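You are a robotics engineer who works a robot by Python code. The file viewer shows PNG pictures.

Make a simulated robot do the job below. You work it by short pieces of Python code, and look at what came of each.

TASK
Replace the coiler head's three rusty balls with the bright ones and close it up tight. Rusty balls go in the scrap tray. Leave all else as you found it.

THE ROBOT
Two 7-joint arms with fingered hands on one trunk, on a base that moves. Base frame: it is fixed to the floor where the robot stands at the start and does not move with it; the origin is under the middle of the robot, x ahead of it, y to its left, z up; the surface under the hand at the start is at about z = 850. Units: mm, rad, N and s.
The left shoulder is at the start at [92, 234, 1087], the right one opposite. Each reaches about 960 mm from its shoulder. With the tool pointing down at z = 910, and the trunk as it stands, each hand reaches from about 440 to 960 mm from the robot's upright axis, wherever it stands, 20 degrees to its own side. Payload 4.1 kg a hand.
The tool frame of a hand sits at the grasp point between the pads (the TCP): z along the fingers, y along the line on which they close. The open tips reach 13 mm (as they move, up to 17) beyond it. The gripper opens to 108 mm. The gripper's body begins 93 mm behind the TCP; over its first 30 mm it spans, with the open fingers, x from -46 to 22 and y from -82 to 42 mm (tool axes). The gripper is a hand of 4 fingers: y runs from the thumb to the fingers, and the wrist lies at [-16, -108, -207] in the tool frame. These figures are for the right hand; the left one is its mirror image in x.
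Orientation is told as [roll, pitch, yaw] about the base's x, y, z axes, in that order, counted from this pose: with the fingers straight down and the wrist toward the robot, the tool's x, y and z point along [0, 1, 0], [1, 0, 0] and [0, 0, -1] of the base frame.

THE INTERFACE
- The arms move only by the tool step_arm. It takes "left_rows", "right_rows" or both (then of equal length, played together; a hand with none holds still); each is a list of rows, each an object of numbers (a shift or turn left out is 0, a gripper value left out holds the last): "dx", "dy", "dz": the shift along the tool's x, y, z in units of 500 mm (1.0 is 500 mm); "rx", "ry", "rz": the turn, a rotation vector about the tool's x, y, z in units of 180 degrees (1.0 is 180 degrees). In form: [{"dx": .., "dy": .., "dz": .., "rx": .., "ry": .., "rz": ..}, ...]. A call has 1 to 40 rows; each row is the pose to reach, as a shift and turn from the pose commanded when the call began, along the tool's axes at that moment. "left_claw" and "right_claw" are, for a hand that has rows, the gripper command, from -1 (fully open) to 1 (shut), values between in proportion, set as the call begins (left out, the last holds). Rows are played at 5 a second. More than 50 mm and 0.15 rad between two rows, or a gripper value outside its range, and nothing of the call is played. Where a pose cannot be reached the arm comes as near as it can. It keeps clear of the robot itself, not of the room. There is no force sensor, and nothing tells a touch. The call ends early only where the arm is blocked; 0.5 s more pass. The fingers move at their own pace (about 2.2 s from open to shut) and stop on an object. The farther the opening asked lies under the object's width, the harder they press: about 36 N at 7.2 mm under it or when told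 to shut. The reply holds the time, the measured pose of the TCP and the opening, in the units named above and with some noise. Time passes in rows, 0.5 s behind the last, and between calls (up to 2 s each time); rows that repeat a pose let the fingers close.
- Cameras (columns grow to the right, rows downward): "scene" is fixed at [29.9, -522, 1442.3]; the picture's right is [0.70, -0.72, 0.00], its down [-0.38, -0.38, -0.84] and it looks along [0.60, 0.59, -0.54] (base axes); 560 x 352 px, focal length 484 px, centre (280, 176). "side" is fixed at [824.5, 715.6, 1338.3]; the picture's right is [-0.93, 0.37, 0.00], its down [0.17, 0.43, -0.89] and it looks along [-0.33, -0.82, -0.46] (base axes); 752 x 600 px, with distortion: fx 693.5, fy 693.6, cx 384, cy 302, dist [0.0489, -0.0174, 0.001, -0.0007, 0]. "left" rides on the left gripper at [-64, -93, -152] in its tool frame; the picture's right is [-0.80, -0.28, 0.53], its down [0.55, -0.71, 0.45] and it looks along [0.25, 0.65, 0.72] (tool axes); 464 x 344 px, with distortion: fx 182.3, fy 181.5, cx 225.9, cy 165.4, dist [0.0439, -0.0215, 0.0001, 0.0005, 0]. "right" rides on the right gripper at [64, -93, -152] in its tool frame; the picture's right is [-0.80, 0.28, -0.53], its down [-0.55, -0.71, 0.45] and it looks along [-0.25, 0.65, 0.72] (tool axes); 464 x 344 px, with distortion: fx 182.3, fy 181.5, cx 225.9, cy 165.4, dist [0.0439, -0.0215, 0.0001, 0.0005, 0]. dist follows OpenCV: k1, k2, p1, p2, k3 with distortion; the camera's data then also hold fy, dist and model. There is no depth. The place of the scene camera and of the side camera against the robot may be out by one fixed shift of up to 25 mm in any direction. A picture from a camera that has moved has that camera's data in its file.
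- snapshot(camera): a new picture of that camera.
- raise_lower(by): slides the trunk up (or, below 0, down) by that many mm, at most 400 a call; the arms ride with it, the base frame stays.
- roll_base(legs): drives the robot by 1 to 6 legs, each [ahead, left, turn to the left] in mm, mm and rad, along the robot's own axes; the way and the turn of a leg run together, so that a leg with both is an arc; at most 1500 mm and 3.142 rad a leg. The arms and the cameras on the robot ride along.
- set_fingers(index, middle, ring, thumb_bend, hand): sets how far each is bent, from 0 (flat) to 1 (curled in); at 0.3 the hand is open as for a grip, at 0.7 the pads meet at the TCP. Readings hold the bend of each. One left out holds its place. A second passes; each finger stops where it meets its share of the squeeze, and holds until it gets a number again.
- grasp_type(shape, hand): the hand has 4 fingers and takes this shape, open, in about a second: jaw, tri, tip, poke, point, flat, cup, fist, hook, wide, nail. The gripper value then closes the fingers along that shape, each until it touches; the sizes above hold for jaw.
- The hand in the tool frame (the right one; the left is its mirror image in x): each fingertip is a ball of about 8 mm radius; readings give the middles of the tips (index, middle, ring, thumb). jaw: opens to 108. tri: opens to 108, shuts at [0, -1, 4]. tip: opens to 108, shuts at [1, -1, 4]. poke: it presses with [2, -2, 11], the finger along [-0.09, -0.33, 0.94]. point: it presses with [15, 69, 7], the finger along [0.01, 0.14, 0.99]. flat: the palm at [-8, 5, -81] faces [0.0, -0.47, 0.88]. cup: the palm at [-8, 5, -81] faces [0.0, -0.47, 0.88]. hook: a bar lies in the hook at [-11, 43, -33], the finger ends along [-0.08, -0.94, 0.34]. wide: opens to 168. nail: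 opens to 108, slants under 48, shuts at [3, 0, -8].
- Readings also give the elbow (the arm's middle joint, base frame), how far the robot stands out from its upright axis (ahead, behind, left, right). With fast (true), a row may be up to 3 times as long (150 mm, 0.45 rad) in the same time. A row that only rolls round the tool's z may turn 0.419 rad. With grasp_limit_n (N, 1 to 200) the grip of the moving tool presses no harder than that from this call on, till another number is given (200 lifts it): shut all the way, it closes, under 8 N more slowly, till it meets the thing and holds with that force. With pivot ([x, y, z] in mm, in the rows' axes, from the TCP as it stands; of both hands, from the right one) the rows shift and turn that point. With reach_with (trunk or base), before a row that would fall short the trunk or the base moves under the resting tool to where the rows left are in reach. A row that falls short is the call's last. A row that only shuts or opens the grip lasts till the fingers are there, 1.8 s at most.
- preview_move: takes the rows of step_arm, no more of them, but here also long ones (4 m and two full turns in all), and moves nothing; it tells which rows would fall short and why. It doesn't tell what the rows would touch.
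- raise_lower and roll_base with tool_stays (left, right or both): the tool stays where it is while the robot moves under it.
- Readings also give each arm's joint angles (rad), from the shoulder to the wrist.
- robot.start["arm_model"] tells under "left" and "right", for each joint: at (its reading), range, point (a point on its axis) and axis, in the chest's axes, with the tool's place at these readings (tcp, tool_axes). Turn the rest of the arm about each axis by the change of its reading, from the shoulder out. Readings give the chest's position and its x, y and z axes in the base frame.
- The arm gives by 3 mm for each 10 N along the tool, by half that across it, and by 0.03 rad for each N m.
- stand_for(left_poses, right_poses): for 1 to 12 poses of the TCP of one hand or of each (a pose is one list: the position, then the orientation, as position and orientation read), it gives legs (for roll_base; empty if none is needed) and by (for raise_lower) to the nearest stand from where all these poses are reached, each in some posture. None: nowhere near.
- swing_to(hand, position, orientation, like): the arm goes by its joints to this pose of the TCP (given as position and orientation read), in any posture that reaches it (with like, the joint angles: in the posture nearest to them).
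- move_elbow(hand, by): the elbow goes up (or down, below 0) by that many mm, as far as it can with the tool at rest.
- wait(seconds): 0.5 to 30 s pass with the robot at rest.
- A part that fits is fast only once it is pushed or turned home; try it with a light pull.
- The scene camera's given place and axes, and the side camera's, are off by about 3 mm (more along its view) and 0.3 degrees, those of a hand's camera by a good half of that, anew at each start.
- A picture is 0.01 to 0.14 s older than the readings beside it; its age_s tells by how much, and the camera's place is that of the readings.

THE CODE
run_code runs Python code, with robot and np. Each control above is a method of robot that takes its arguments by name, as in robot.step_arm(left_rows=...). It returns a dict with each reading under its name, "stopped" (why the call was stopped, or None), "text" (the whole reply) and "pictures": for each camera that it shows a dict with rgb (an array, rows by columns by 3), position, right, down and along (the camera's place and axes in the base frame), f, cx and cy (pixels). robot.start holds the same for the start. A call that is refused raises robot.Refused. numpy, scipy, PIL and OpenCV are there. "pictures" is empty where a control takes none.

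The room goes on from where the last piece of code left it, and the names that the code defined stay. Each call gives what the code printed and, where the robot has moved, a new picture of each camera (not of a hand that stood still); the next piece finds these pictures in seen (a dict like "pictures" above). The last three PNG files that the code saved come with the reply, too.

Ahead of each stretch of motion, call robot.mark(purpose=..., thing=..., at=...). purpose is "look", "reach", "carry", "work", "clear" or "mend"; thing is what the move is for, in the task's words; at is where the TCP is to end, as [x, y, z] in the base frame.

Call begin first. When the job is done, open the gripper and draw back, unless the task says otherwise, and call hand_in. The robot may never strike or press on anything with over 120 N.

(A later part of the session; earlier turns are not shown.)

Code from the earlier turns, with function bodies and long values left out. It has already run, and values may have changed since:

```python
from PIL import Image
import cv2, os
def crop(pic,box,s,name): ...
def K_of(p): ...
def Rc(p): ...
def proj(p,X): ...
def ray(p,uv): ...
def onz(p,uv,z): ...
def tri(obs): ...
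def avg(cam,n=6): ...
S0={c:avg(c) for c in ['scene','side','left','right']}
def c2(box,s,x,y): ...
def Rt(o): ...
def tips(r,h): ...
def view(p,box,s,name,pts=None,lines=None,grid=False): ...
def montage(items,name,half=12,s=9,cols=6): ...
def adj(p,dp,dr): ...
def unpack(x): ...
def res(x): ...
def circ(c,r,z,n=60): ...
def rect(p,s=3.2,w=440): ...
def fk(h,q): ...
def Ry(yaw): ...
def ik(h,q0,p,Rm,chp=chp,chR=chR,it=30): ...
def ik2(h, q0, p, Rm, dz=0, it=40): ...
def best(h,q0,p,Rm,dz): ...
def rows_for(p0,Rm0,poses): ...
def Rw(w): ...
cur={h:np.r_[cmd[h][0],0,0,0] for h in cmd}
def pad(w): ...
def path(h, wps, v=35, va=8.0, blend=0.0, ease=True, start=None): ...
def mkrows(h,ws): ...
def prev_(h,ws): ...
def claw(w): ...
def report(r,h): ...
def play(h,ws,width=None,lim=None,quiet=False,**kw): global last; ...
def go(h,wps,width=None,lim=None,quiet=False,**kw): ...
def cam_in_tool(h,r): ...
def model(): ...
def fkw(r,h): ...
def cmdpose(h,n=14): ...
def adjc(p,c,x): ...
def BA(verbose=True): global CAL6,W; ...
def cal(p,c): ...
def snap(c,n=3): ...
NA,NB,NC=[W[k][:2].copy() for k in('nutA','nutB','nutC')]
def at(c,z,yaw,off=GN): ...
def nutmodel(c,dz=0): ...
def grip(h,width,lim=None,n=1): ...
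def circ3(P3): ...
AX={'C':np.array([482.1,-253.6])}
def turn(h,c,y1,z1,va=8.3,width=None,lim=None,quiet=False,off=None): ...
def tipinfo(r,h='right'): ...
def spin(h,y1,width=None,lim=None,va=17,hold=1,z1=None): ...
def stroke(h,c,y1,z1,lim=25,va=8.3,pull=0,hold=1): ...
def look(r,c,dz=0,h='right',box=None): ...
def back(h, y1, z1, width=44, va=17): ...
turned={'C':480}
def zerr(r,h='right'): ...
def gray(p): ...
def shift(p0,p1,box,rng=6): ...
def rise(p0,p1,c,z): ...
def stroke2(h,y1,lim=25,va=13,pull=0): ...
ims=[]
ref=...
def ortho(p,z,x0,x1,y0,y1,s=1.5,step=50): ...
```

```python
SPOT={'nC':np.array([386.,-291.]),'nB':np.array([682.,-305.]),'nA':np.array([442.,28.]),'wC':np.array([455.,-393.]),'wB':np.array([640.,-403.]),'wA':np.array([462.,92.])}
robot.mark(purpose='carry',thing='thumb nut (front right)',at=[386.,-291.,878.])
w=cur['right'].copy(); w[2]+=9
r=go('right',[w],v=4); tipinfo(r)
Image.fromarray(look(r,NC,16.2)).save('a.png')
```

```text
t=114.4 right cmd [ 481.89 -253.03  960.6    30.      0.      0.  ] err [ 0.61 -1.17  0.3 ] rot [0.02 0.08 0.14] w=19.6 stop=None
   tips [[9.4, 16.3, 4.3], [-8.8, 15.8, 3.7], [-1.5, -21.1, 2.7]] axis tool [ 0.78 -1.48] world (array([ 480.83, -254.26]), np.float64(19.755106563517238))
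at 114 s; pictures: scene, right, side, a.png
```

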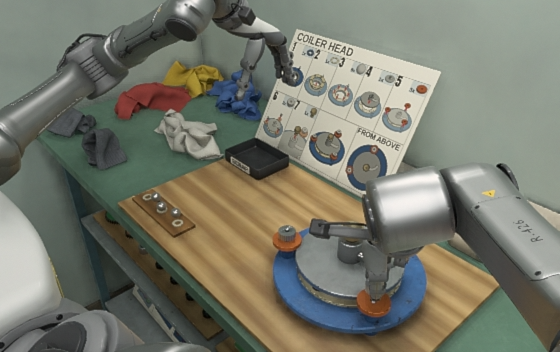

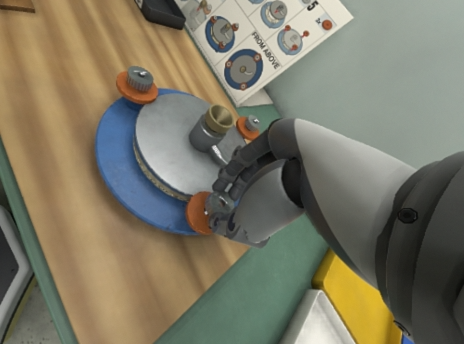

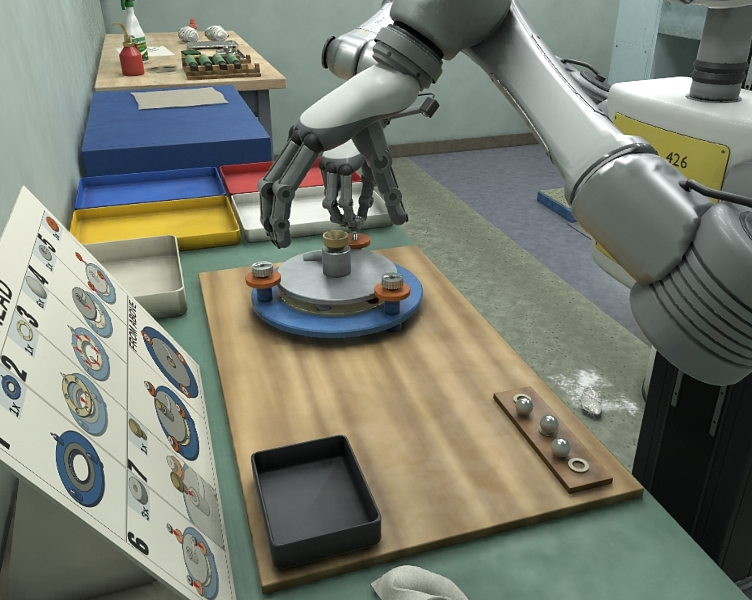

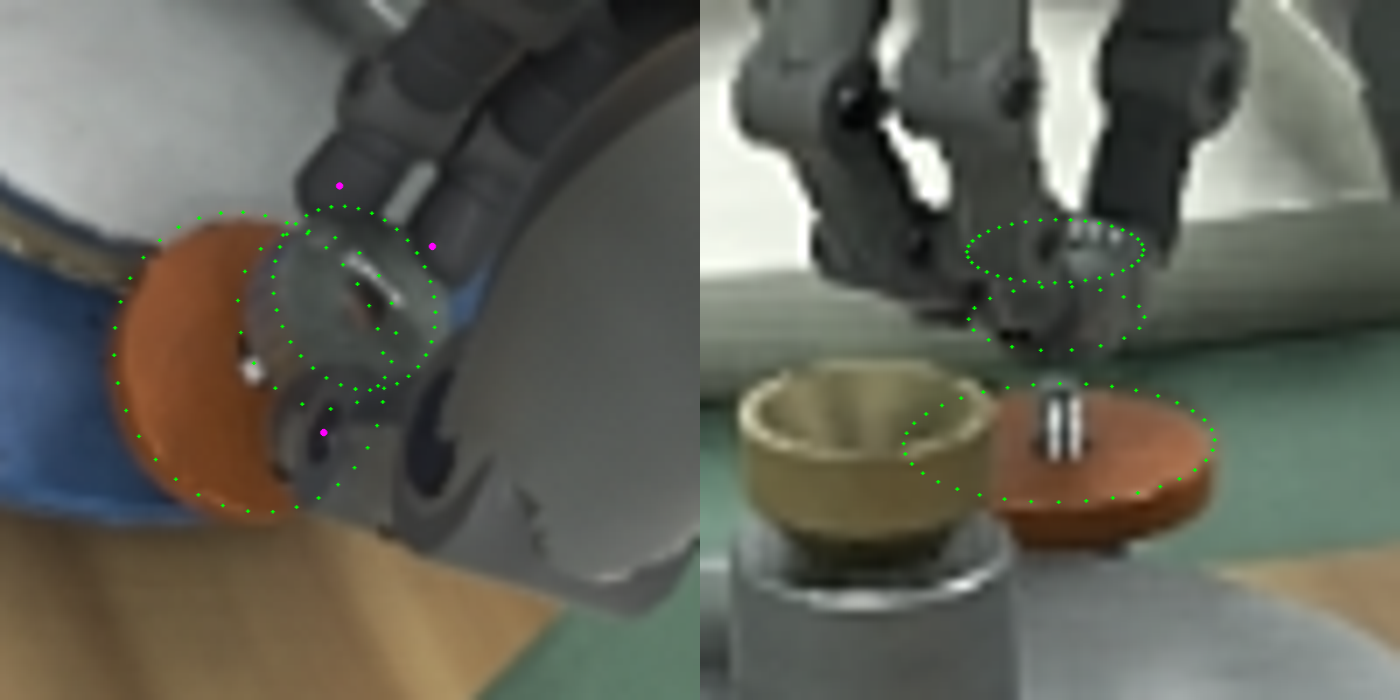

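```python
def descend(h,wps,slow=8,v=30,vs=4,va=8.3,blend=30,width=None,lim=None,hold=0,quiet=False):
    # flowing path whose last `slow` mm are taken gently
    end=pad(wps[-1]); pre=end.copy(); pre[2]+=slow
    ws=path(h,list(wps[:-1])+[pre],v=v,va=va,blend=blend)
    ws=[cur[h].copy()]*hold+ws+path(h,[end],v=vs,ease=False,start=pre)
    t=prev_(h,ws)
    if 'every row' not in t: print(t); raise RuntimeError('reach')
    return play(h,ws,width,lim,quiet)
s=SPOT['nC']
r=descend('right',[np.r_[cur['right'][:2],975,28],at(s,965,0),at(s,879.4,0)],blend=25,slow=6,vs=3)
tipinfo(r)
pr=snap('right'); ps=snap('side'); pc=snap('scene')
def nut_at(c,zb): return [circ(c,14.3,zb+16.4,30),circ(c,14.3,zb+5,20),circ(c,8,zb,12)]
def views(c,z,lines,pts=None,cams_=('right','side','scene'),half=35,s=8,name='a.png'):
    ims=[]
    for k in cams_:
        p=snap(k); u=proj(p,np.r_[c[:2],z])[0]
        ims.append(view(p,(u[0]-half,u[1]-half,int(u[0]-half)+2*half,int(u[1]-half)+2*half),s,None,pts=pts,lines=lines))
    im=np.hstack(ims)
    if name: Image.fromarray(im).save(name)
    return im
views(s,872,nut_at(s,862),tips(r,'right'));
```

```text
right hand would fall short: row 6, 7, 8, 9, 10 (row 6: joint 4 at its end (1 is at the shoulder); short by 20.0 mm and 0.0 rad; another posture of the arm reaches the last pose; with reach_with the robot looks for a place from which the rows are in reach)
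Traceback (most recent call last):
  File "code33", line 11, in <module>
    r=descend('right',[np.r_[cur['right'][:2],975,28],at(s,965,0),at(s,879.4,0)],blend=25,slow=6,vs=3)
  File "code33", line 8, in descend
    if 'every row' not in t: print(t); raise RuntimeError('reach')
                                       ^^^^^^^^^^^^^^^^^^^^^^^^^^^
RuntimeError: reach
at 114 s; pictures: scene, side
```

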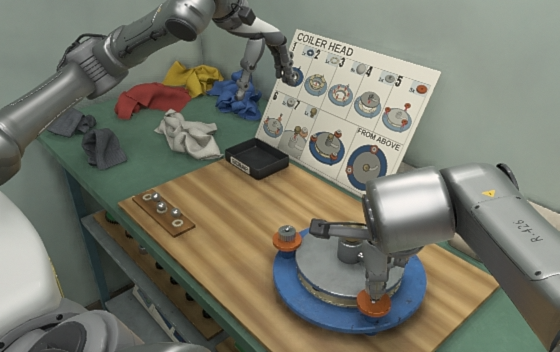

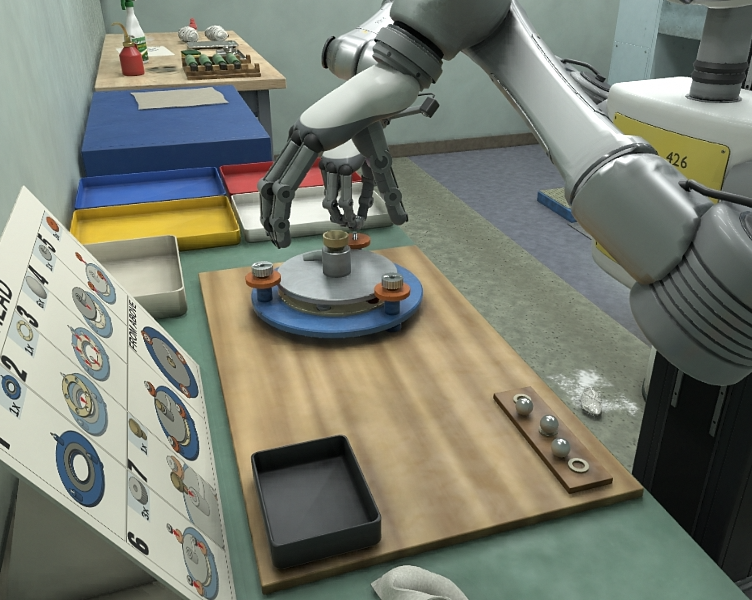

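```python
def nut_at(c,zb): return [circ(c,14.3,zb+16.4,30),circ(c,14.3,zb+5,20),circ(c,8,zb,12)]
def views(c,z,lines,pts=None,cams_=('right','side','scene'),half=35,s=7,name='a.png'):
    ims=[]
    for k in cams_:
        p=snap(k); u=proj(p,np.r_[c[:2],z])[0].astype(int)
        ims.append(view(p,(u[0]-half,u[1]-half,u[0]+half,u[1]+half),s,None,pts=pts,lines=lines))
    im=np.hstack(ims)
    if name: Image.fromarray(im).save(name)
    return im
s=SPOT['nC']
r=descend('right',[np.r_[cur['right'][:2],977,22],at(s,960,-80),at(s,879.4,-100)],blend=25,slow=6,vs=3)
tipinfo(r); print(r['right_joint angles'])
views(s,872,nut_at(s,862),tips(r,'right'));
```

```text
t=118.9 right cmd [ 386.67 -290.1   879.4  -100.      0.      0.  ] err [-1.27 -1.3   0.1 ] rot [-0.25 -0.07 -0.04] w=18.8 stop=None
   tips [[10.6, 16.3, 4.5], [-8.8, 15.8, 3.7], [-1.5, -21.1, 2.7]] axis tool [ 1.35 -1.36] world (array([ 386.97, -290.31]), np.float64(19.943296616946235))
[1.958, 1.15, -2.016, 2.276, -1.442, 1.653, -0.059]
at 119 s; pictures: scene, right, side, a.png
```

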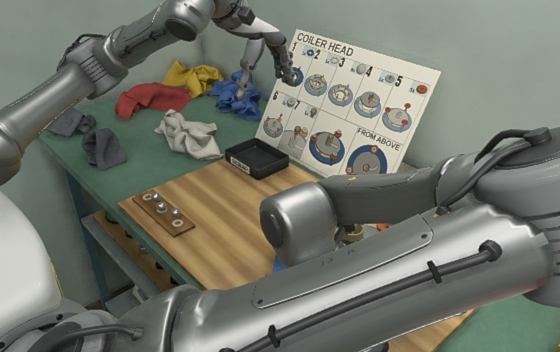

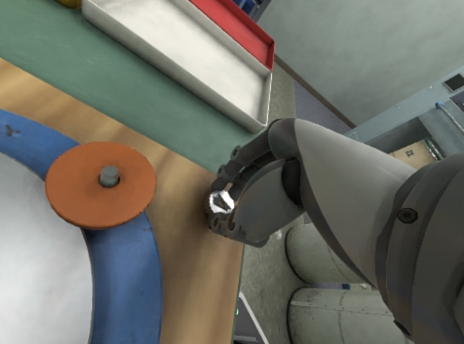

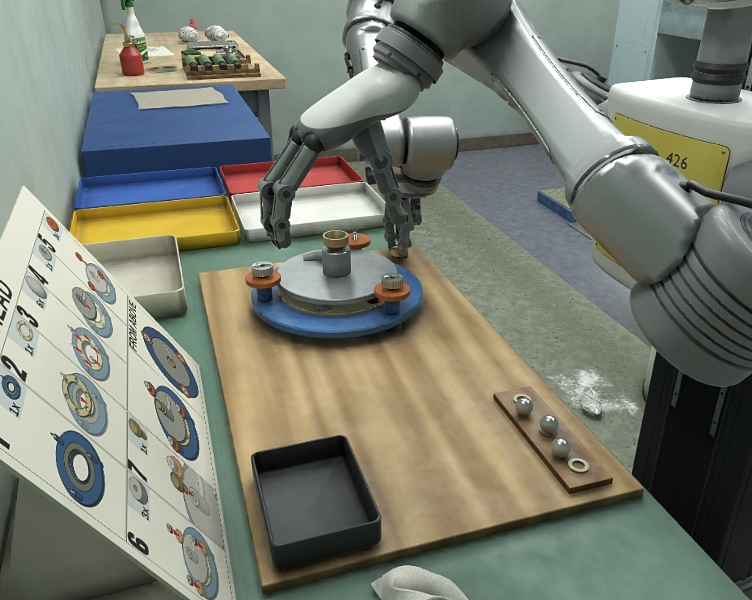

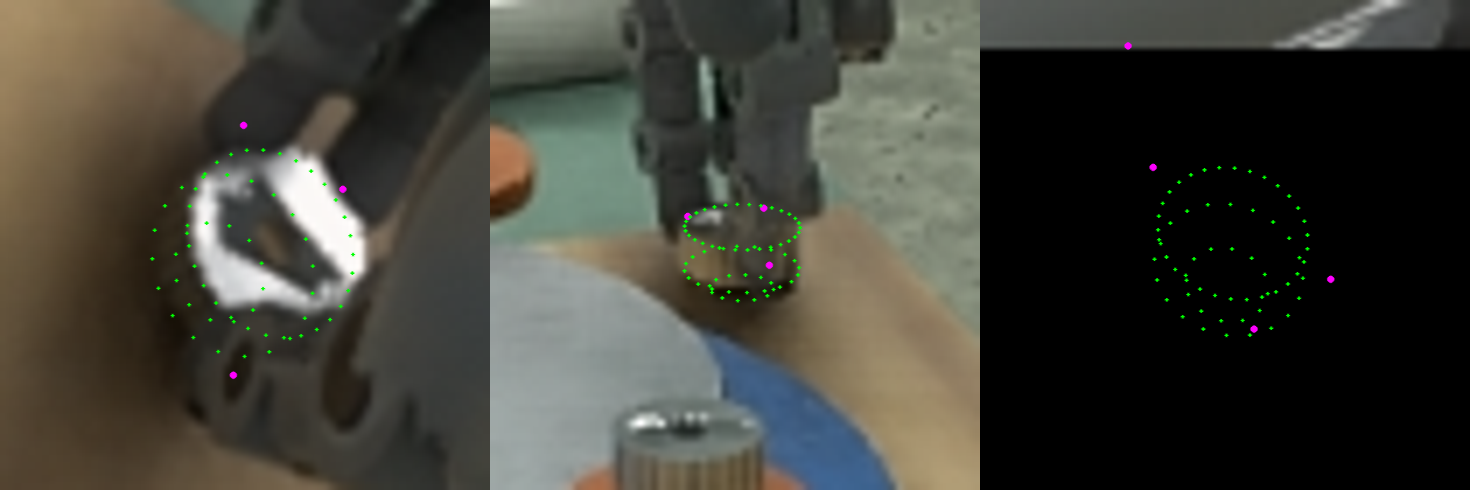

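```python
pr=snap('right',5)
view(pr,(40,130,170,240),9,'a.png',lines=[circ(NC,25,926.5,60),circ(NC,25,919,60),circ(NC,3,937,12),circ(NC,4,926.5,12)])
ps=snap('side',5)
view(ps,(330,220,380,256),22,'b.png',lines=[circ(NC,25,926.5,60),circ(NC,3,937,12),circ(NC,4,926.5,12)])
```

```text
at 119 s; pictures: a.png, b.png
```

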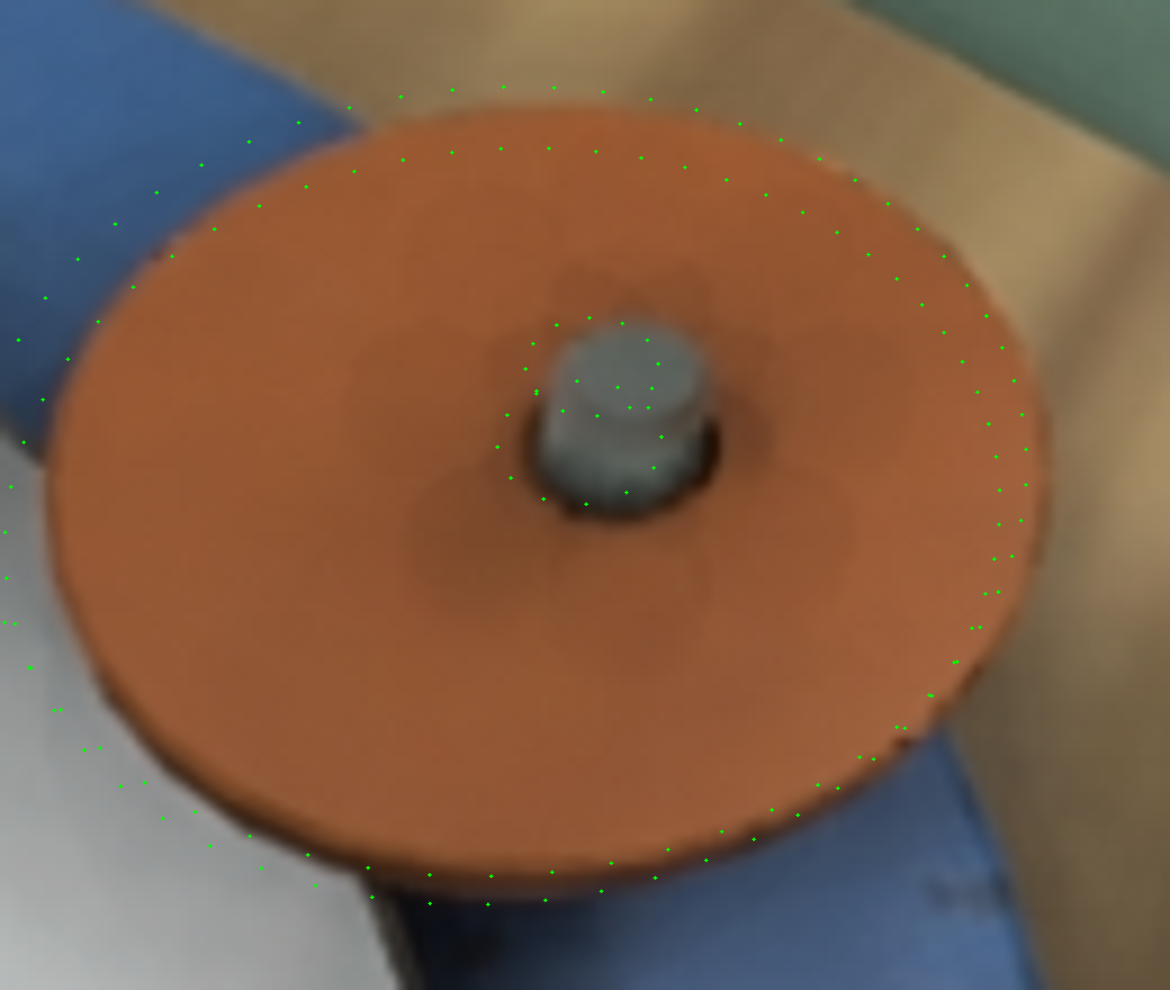

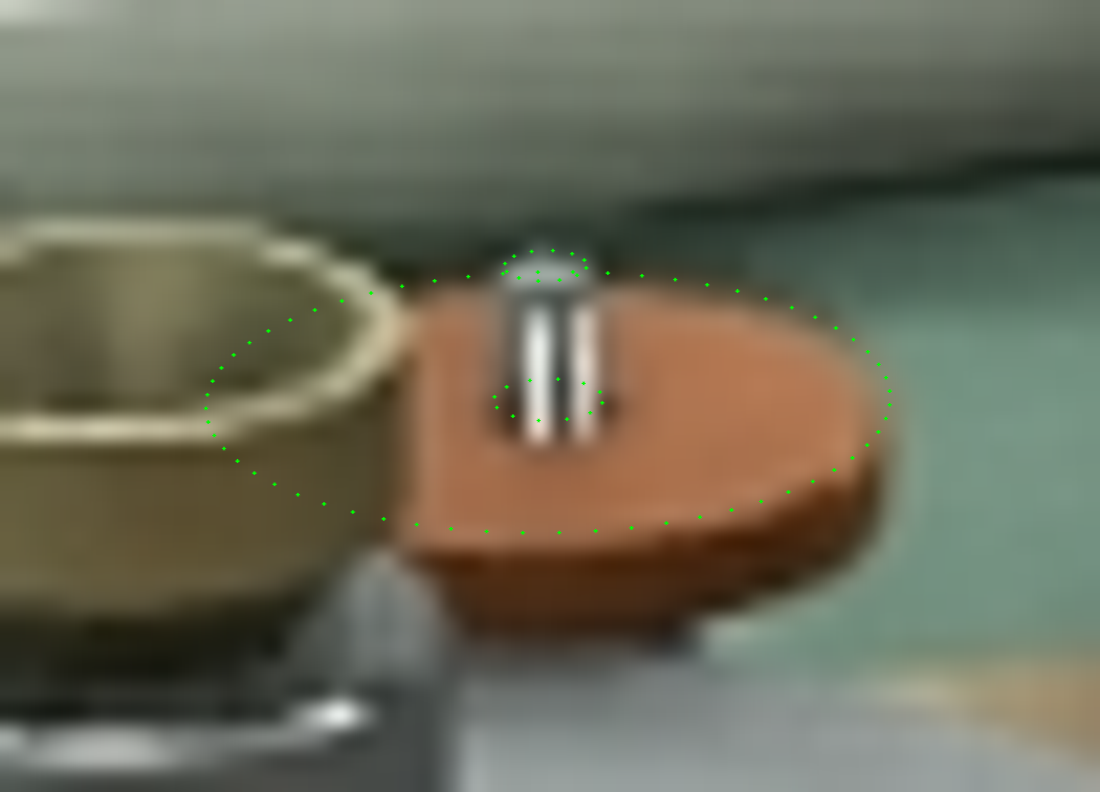

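```python
AX['C']=np.array([481.9,-253.3])
GW=np.array([-0.8,-0.3]); WZ=925.7
WY={'C':-208,'B':-268,'A':-148}
robot.mark(purpose='clear',thing='thumb nut (front right)',at=[386.,-291.,950.])
w=cur['right'].copy(); w[2]=915
r=play('right',[cur['right'].copy()]+path('right',[w],v=18,ease=False),width=66)
robot.mark(purpose='reach',thing='washer (front right)',at=[482.,-253.,926.])
r=descend('right',[np.r_[cur['right'][:2],962,-125],at(AX['C'],965,WY['C']+8,GW),at(AX['C'],WZ,WY['C'],GW)],blend=25,slow=10,vs=6)
print(r['right_fingertips'])
def washer_at(c,zb): return [circ(c,24.8,zb+7.4,48),circ(c,24.8,zb,30),circ(c,4.7,zb+7.4,12)]
views(NC,922,washer_at(AX['C'],918.2),tips(r,'right'),cams_=('right','side'),half=50);
views(SPOT['nC'],872,nut_at(SPOT['nC'],862),cams_=('right','side'),half=25,s=12,name='b.png');
```

```text
t=121.4 right cmd [ 386.67 -290.1   915.   -100.      0.      0.  ] err [-0.17 -0.6   0.  ] rot [-0.11  0.02  0.08] w=65.5 stop=None
t=125.0 right cmd [ 481.26 -253.87  925.7  -208.      0.      0.  ] err [-1.66 -1.63 -1.4 ] rot [-0.15  0.21 -0.17] w=65.5 stop=None
[[9.5, 40.0, 4.3], [-8.8, 40.8, 3.6], [-27.5, -6.3, -60.3], [-3.6, -41.0, 3.7]]
at 125 s; pictures: scene, right, side, a.png, b.png
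```

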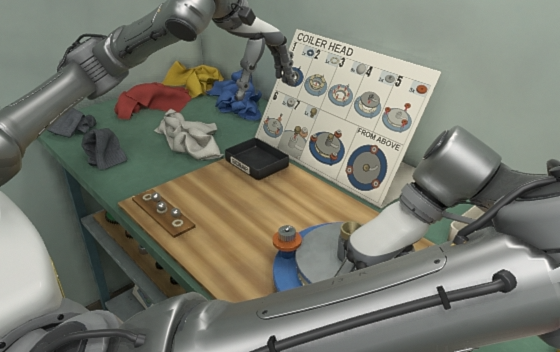

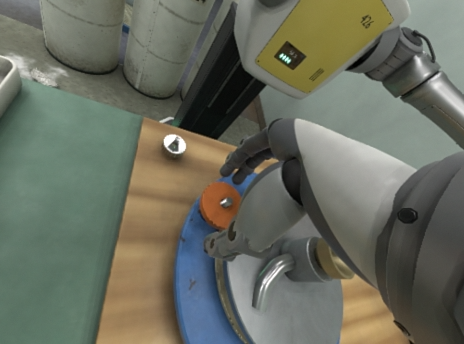

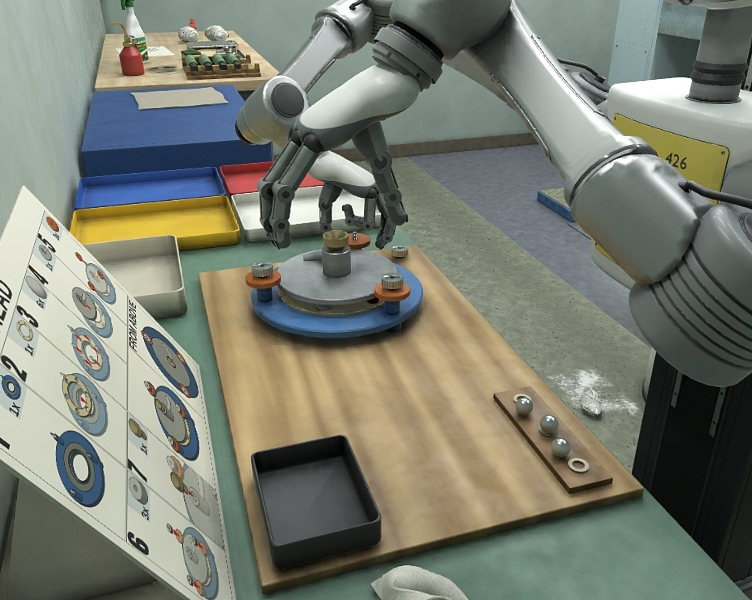

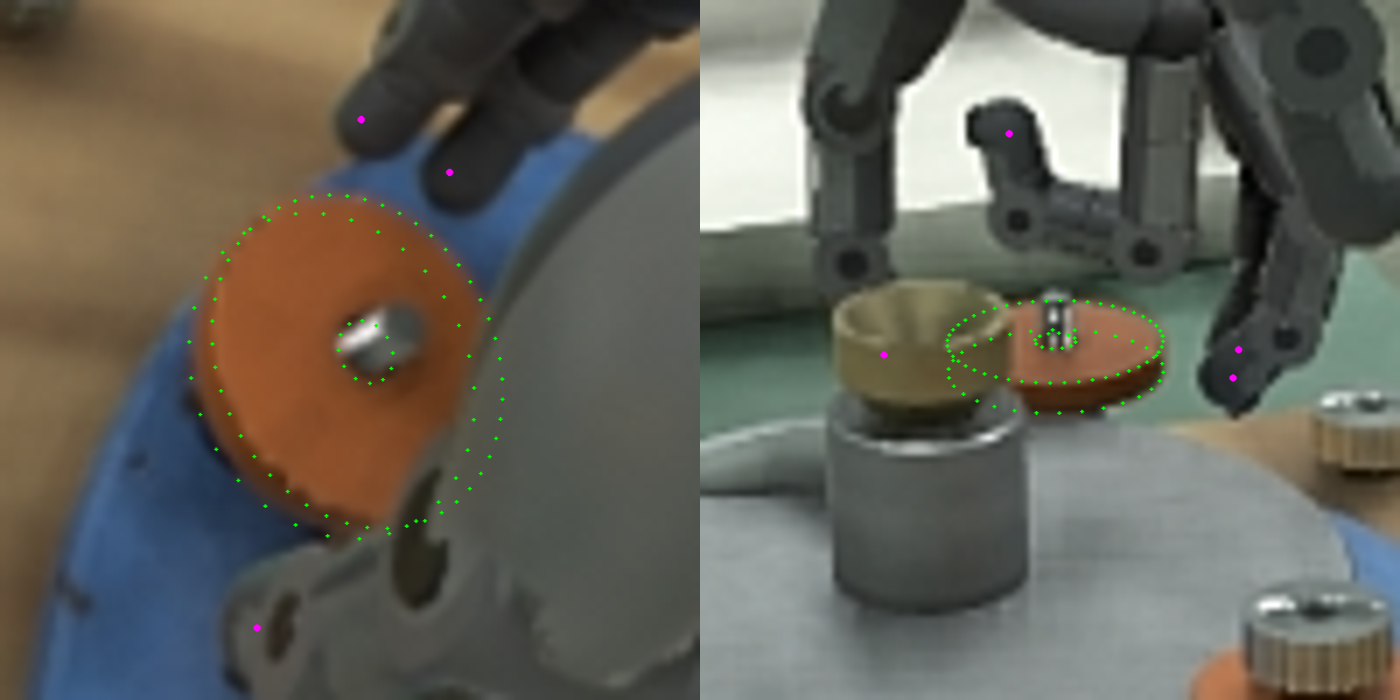

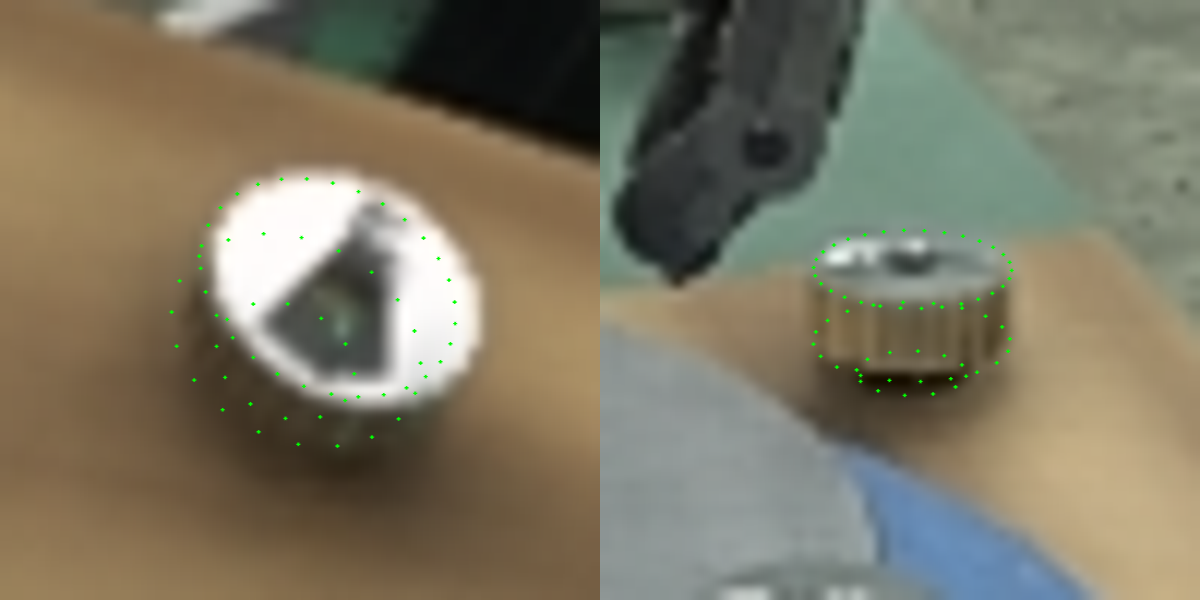

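```python
REF={}
def keep(name,r,h='right'):
    REF[name]=dict(cur=cur[h].copy(),r={k:v for k,v in r.items() if k!='pictures'},hand=snap(h,4),side=snap('side',4),scene=snap('scene',3))
keep('wC_open',r)
r=grip('right',0,lim=10); tipinfo(r); keep('wC_grip',r)
a1=views(NC,922,washer_at(AX['C'],918.2),tips(r,'right'),cams_=('right','side'),half=45,name=None)
robot.mark(purpose='carry',thing='washer (front right)',at=[386.,-290.,886.])
w=cur['right'].copy(); w[2]+=23
r=go('right',[w],v=7); tipinfo(r); keep('wC_up',r)
a2=views(NC,935,washer_at(AX['C'],918.2+23),tips(r,'right'),cams_=('right','side'),half=45,name=None)
Image.fromarray(np.vstack([a1,a2])).save('a.png')
```

```text
t=126.5 right cmd [ 481.26 -253.87  925.7  -208.      0.      0.  ] err [-1.26 -0.83 -0.3 ] rot [-0.12  0.13 -0.17] w=42.5 stop=None
   tips [[9.5, 28.2, 3.0], [-8.1, 28.4, 3.5], [-3.9, -30.5, 3.2]] axis tool [ 0.37 -0.6 ] world (array([ 480.34, -255.32]), np.float64(30.20772764875468))
t=128.0 right cmd [ 481.26 -253.87  948.7  -208.      0.      0.  ] err [-0.86 -0.23  0.3 ] rot [-0.1   0.18 -0.05] w=41.2 stop=None
   tips [[9.1, 26.9, 4.5], [-10.0, 27.6, 4.5], [-3.9, -30.5, 3.2]] axis tool [-1.48 -0.88] world (array([ 481.86, -253.21]), np.float64(29.724174947193095))
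at 128 s; pictures: scene, right, side, a.png
```

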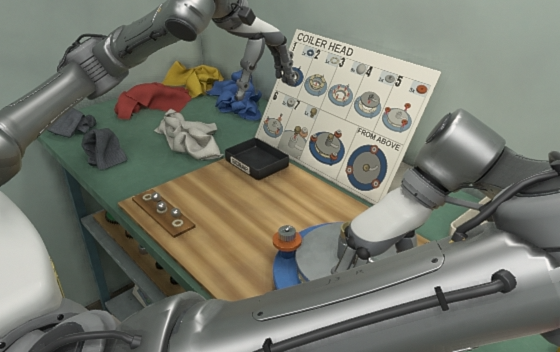

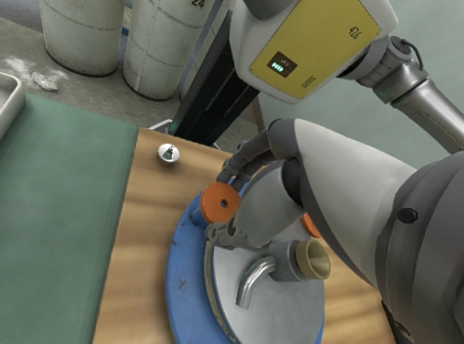

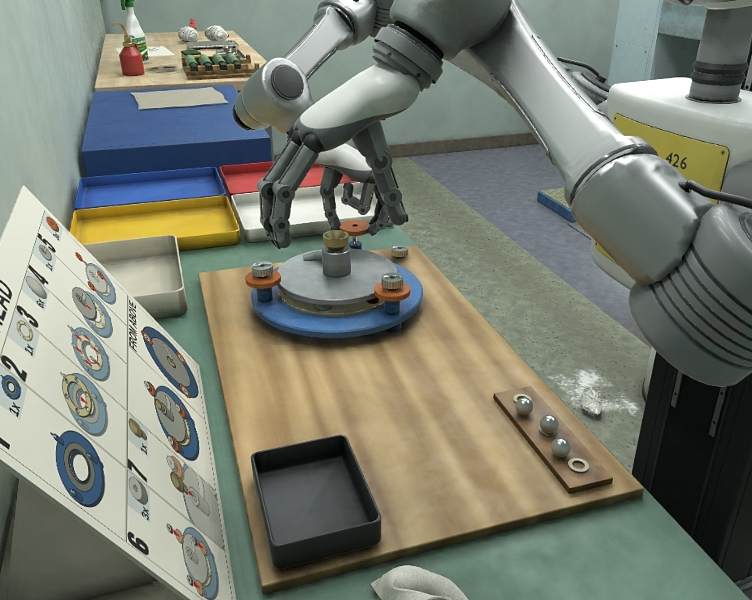

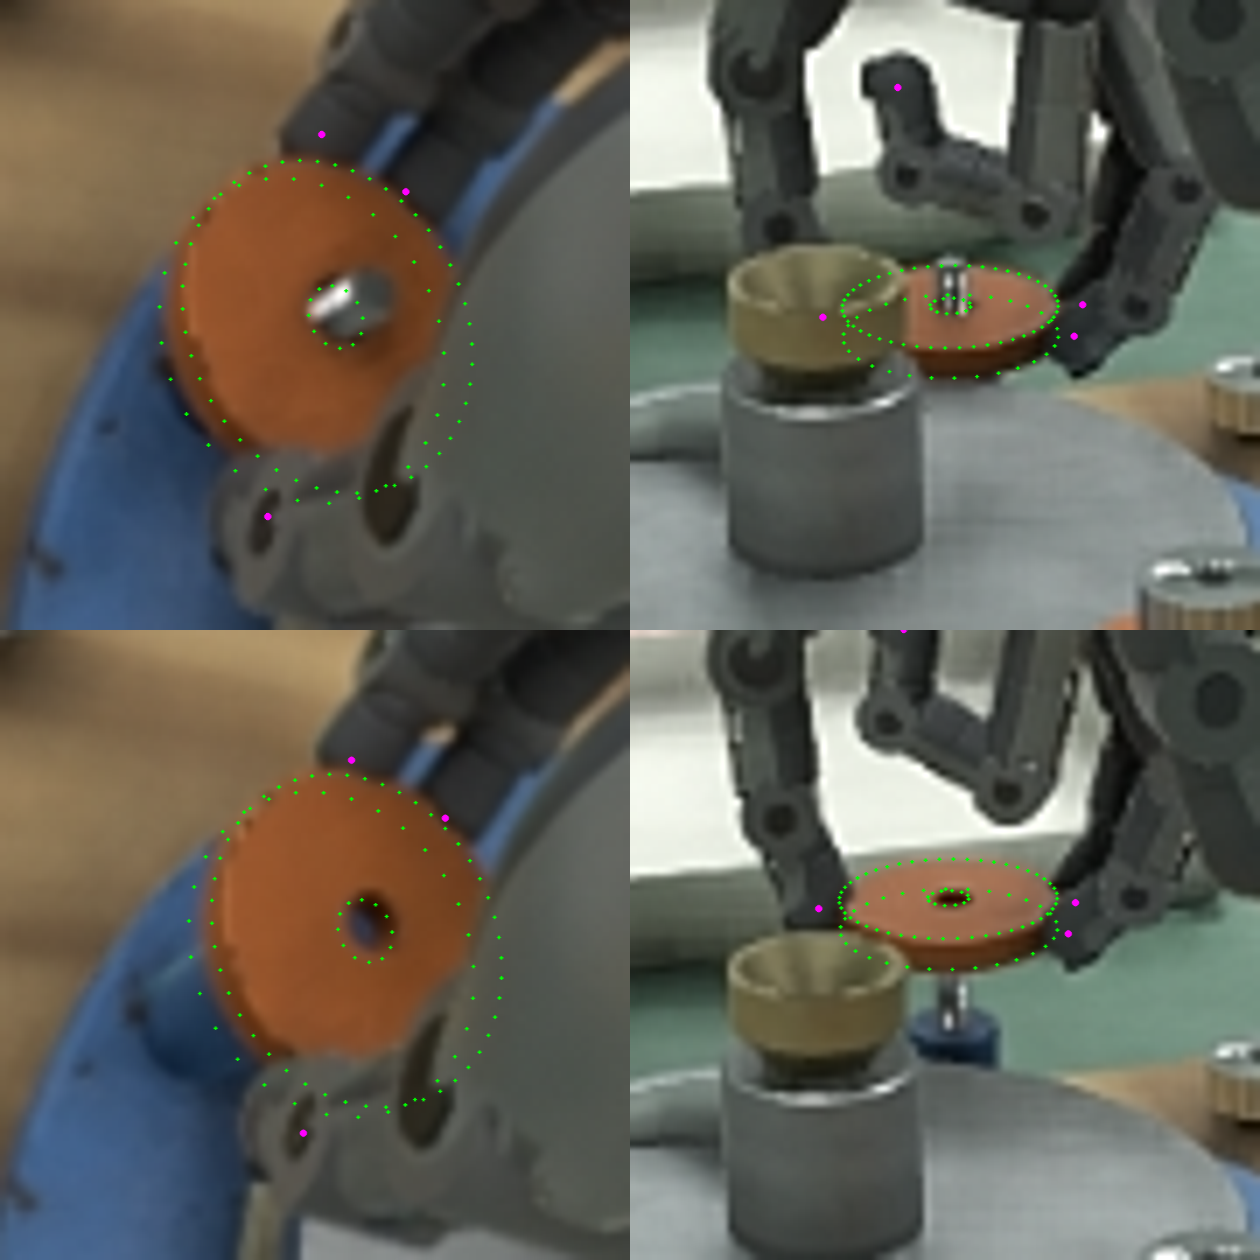

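```python
SPOT['nC']=np.array([386.3,-289.9]); s=SPOT['nC']
r=descend('right',[np.r_[cur['right'][:2],965,-208],at(s+[0.5,0.5],955,-214,GW),at(s+[0.5,0.5],885.3,-214,GW)],blend=22,slow=6,vs=3)
tipinfo(r); keep('wC_down',r)
views(s,880,washer_at(s,878.4),tips(r,'right'),cams_=('right','side'),half=45);
```

```text
t=130.5 right cmd [ 386.1 -289.9  885.3 -214.     0.     0. ] err [-0.2 -0.   1.5] rot [ 0.08  0.22 -0.18] w=42.4 stop=None
   tips [[9.1, 26.9, 4.5], [-10.0, 27.6, 4.5], [-3.9, -30.5, 3.2]] axis tool [-1.48 -0.88] world (array([ 387.44, -289.16]), np.float64(29.725176341029155))
at 131 s; pictures: scene, right, side, a.png
```

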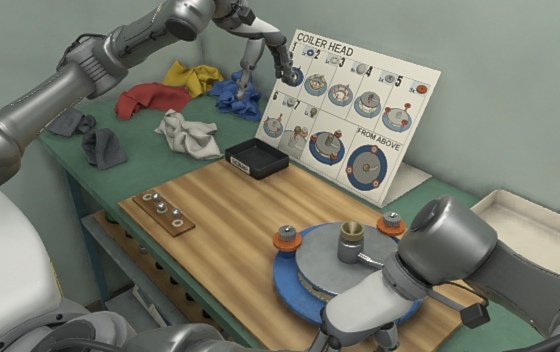

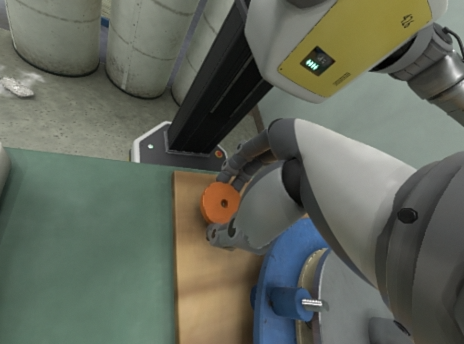

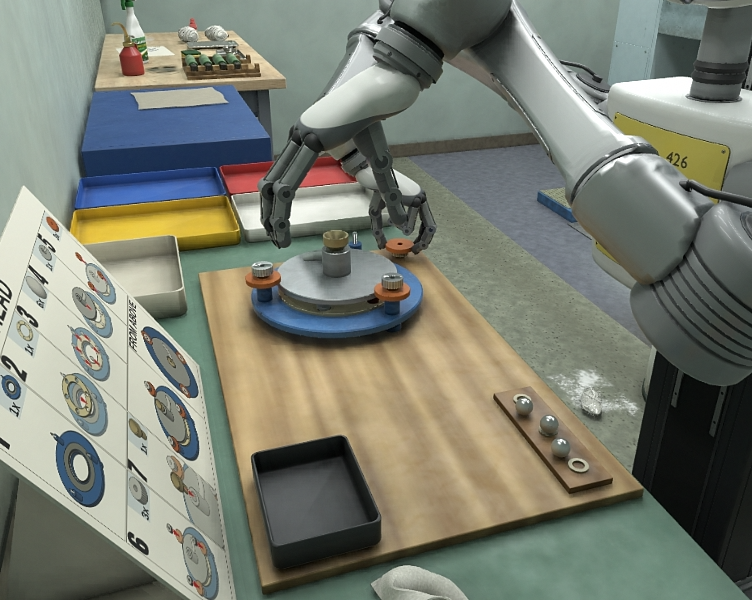

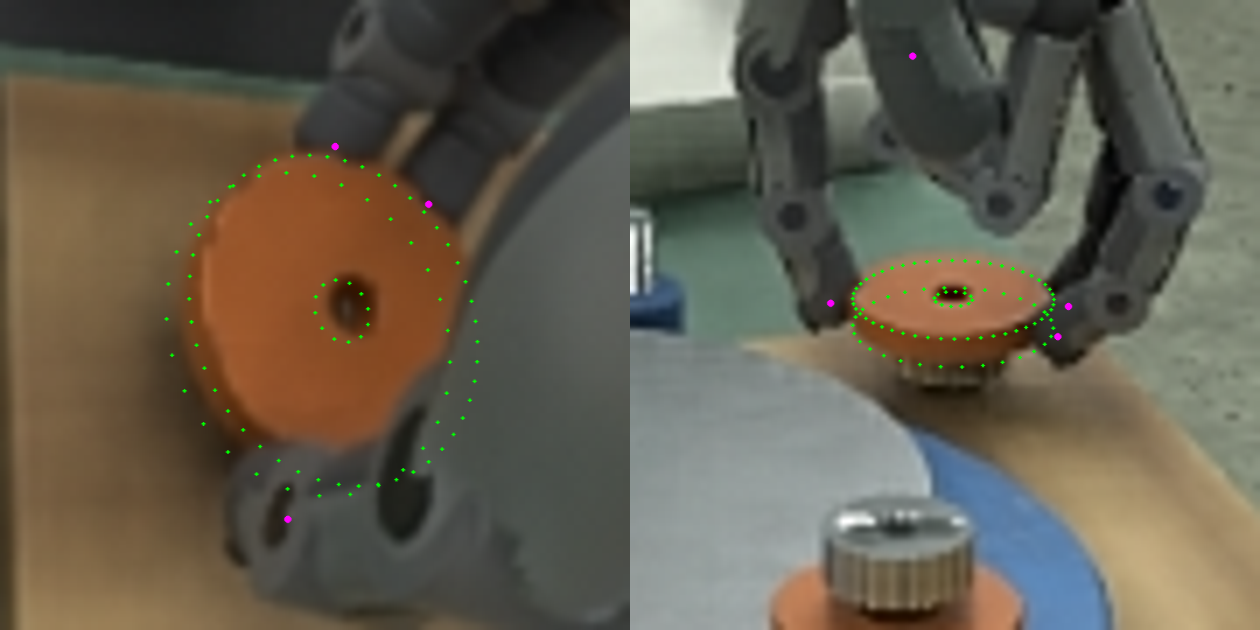

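```python
AX['B']=NB+[0.3,-0.1]; AX['A']=NA+[0.3,-0.1]
robot.mark(purpose='clear',thing='washer (front right)',at=[386.,-290.,920.])
w=cur['right'].copy(); w[2]=915
r=play('right',[cur['right'].copy()]+path('right',[w],v=16,ease=False),width=64,quiet=True)
robot.mark(purpose='reach',thing='thumb nut (far)',at=[651.,-170.,942.])
GN=np.array([-0.1,-0.5])
r=descend('right',[np.r_[cur['right'][:2],1005,-222],at(AX['B']+[-40,-55],1008,-262,GN),at(AX['B'],985,-270,GN),at(AX['B'],942.0,-270,GN)],blend=30,slow=10,vs=6,width=44,v=35)
views(NB,936,nutmodel(AX['B']),tips(r,'right'),half=35);
views(SPOT['nC'],880,washer_at(SPOT['nC'],878.4),cams_=('side',),half=30,s=10,name='b.png');
print(prev_('right',path('right',[np.r_[cur['right'][:3],30]],va=13)))
```

```text
t=136.1 right cmd [ 650.69 -169.79  942.   -270.      0.      0.  ] err [-1.49 -0.31 -2.  ] rot [-0.11  0.06  0.07] w=43.2 stop=None
every row is in reach
at 136 s; pictures: scene, right, side, a.png, b.png
```

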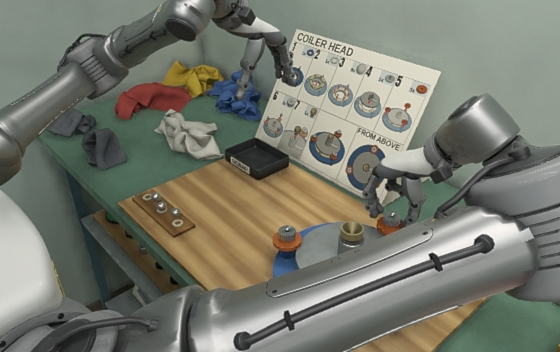

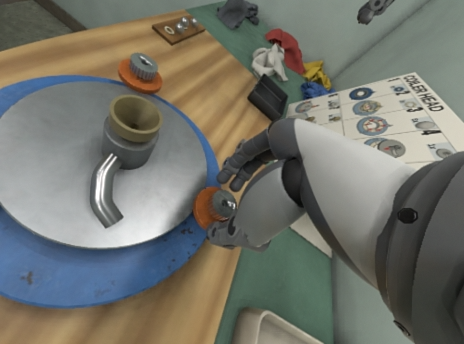

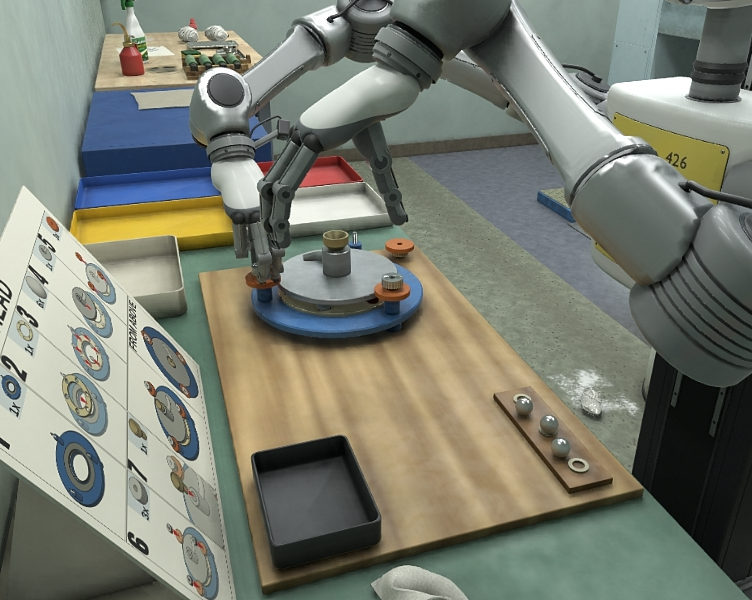

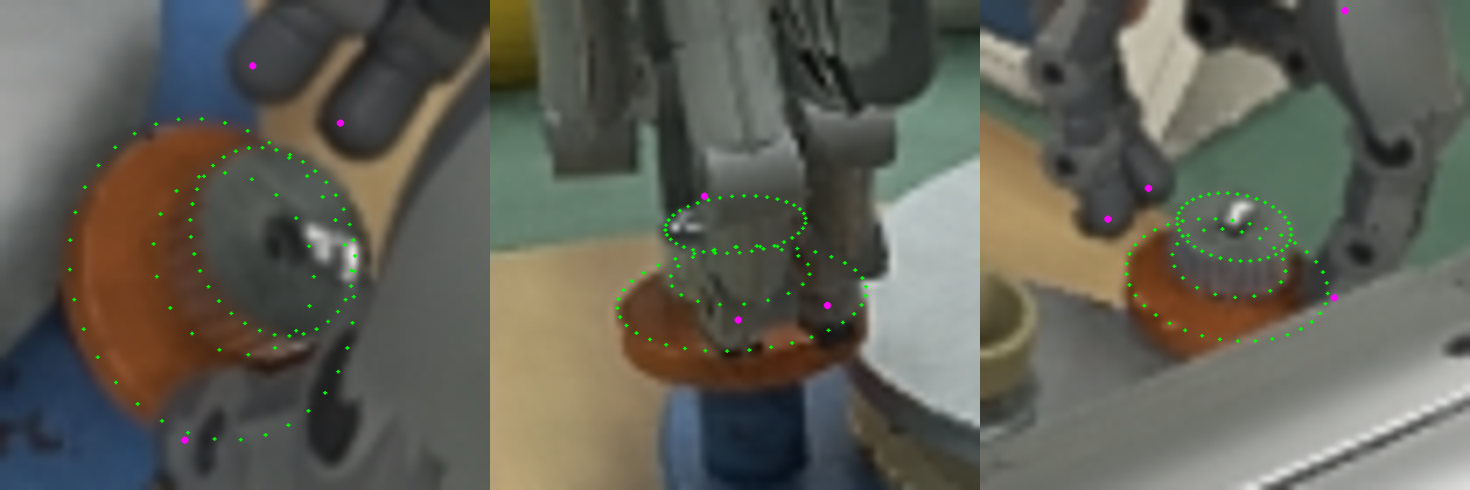

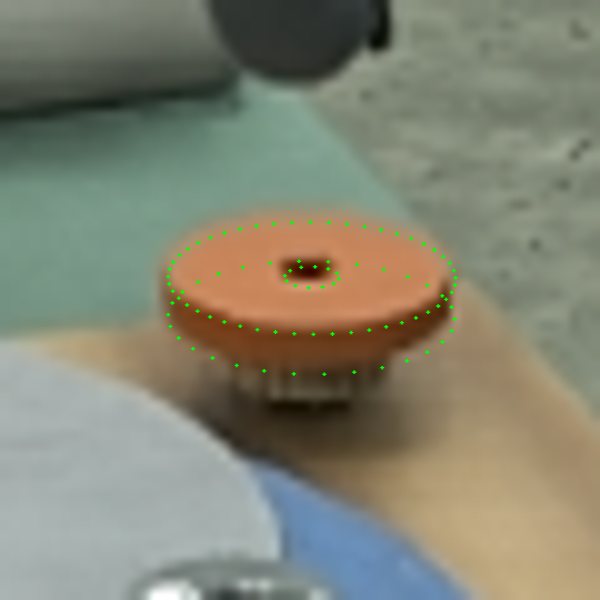

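```python
a=cmdpose('right',16)
robot.mark(purpose='work',thing='unscrew thumb nut (far)',at=[651.,-170.,946.])
r=stroke2('right',30,va=12); tipinfo(r); turned['B']=300; print(r['right_joint angles'])
Image.fromarray(look(r,AX['B'],0.8)).save('a.png')
```

```text
right cmd [ 650.73 -169.91  942.28] book [ 650.69 -169.79  942.  ] rot [ 0.01 -0.04  0.01] rms 0.27
[[  8.94  28.95   4.34]
 [ -8.99  29.89   4.28]
 [-27.04  -6.91 -58.55]
 [ -2.01 -30.03   3.39]]
t=143.2 right cmd [ 650.69 -169.79  942.     30.      0.      0.  ] err [1.21 0.19 0.6 ] rot [-0.17 -0.16  0.02] w=20.3 stop=None
   tips [[10.5, 15.5, 3.6], [-10.0, 17.1, 3.9], [-0.3, -19.6, 1.5]] axis tool [-1.03 -0.16] world (array([ 652.29, -170.59]), np.float64(19.45287944389197))
[1.833, 1.19, -1.799, 1.691, -1.41, 0.695, -2.798]
at 143 s; pictures: scene, right, side, a.png
```

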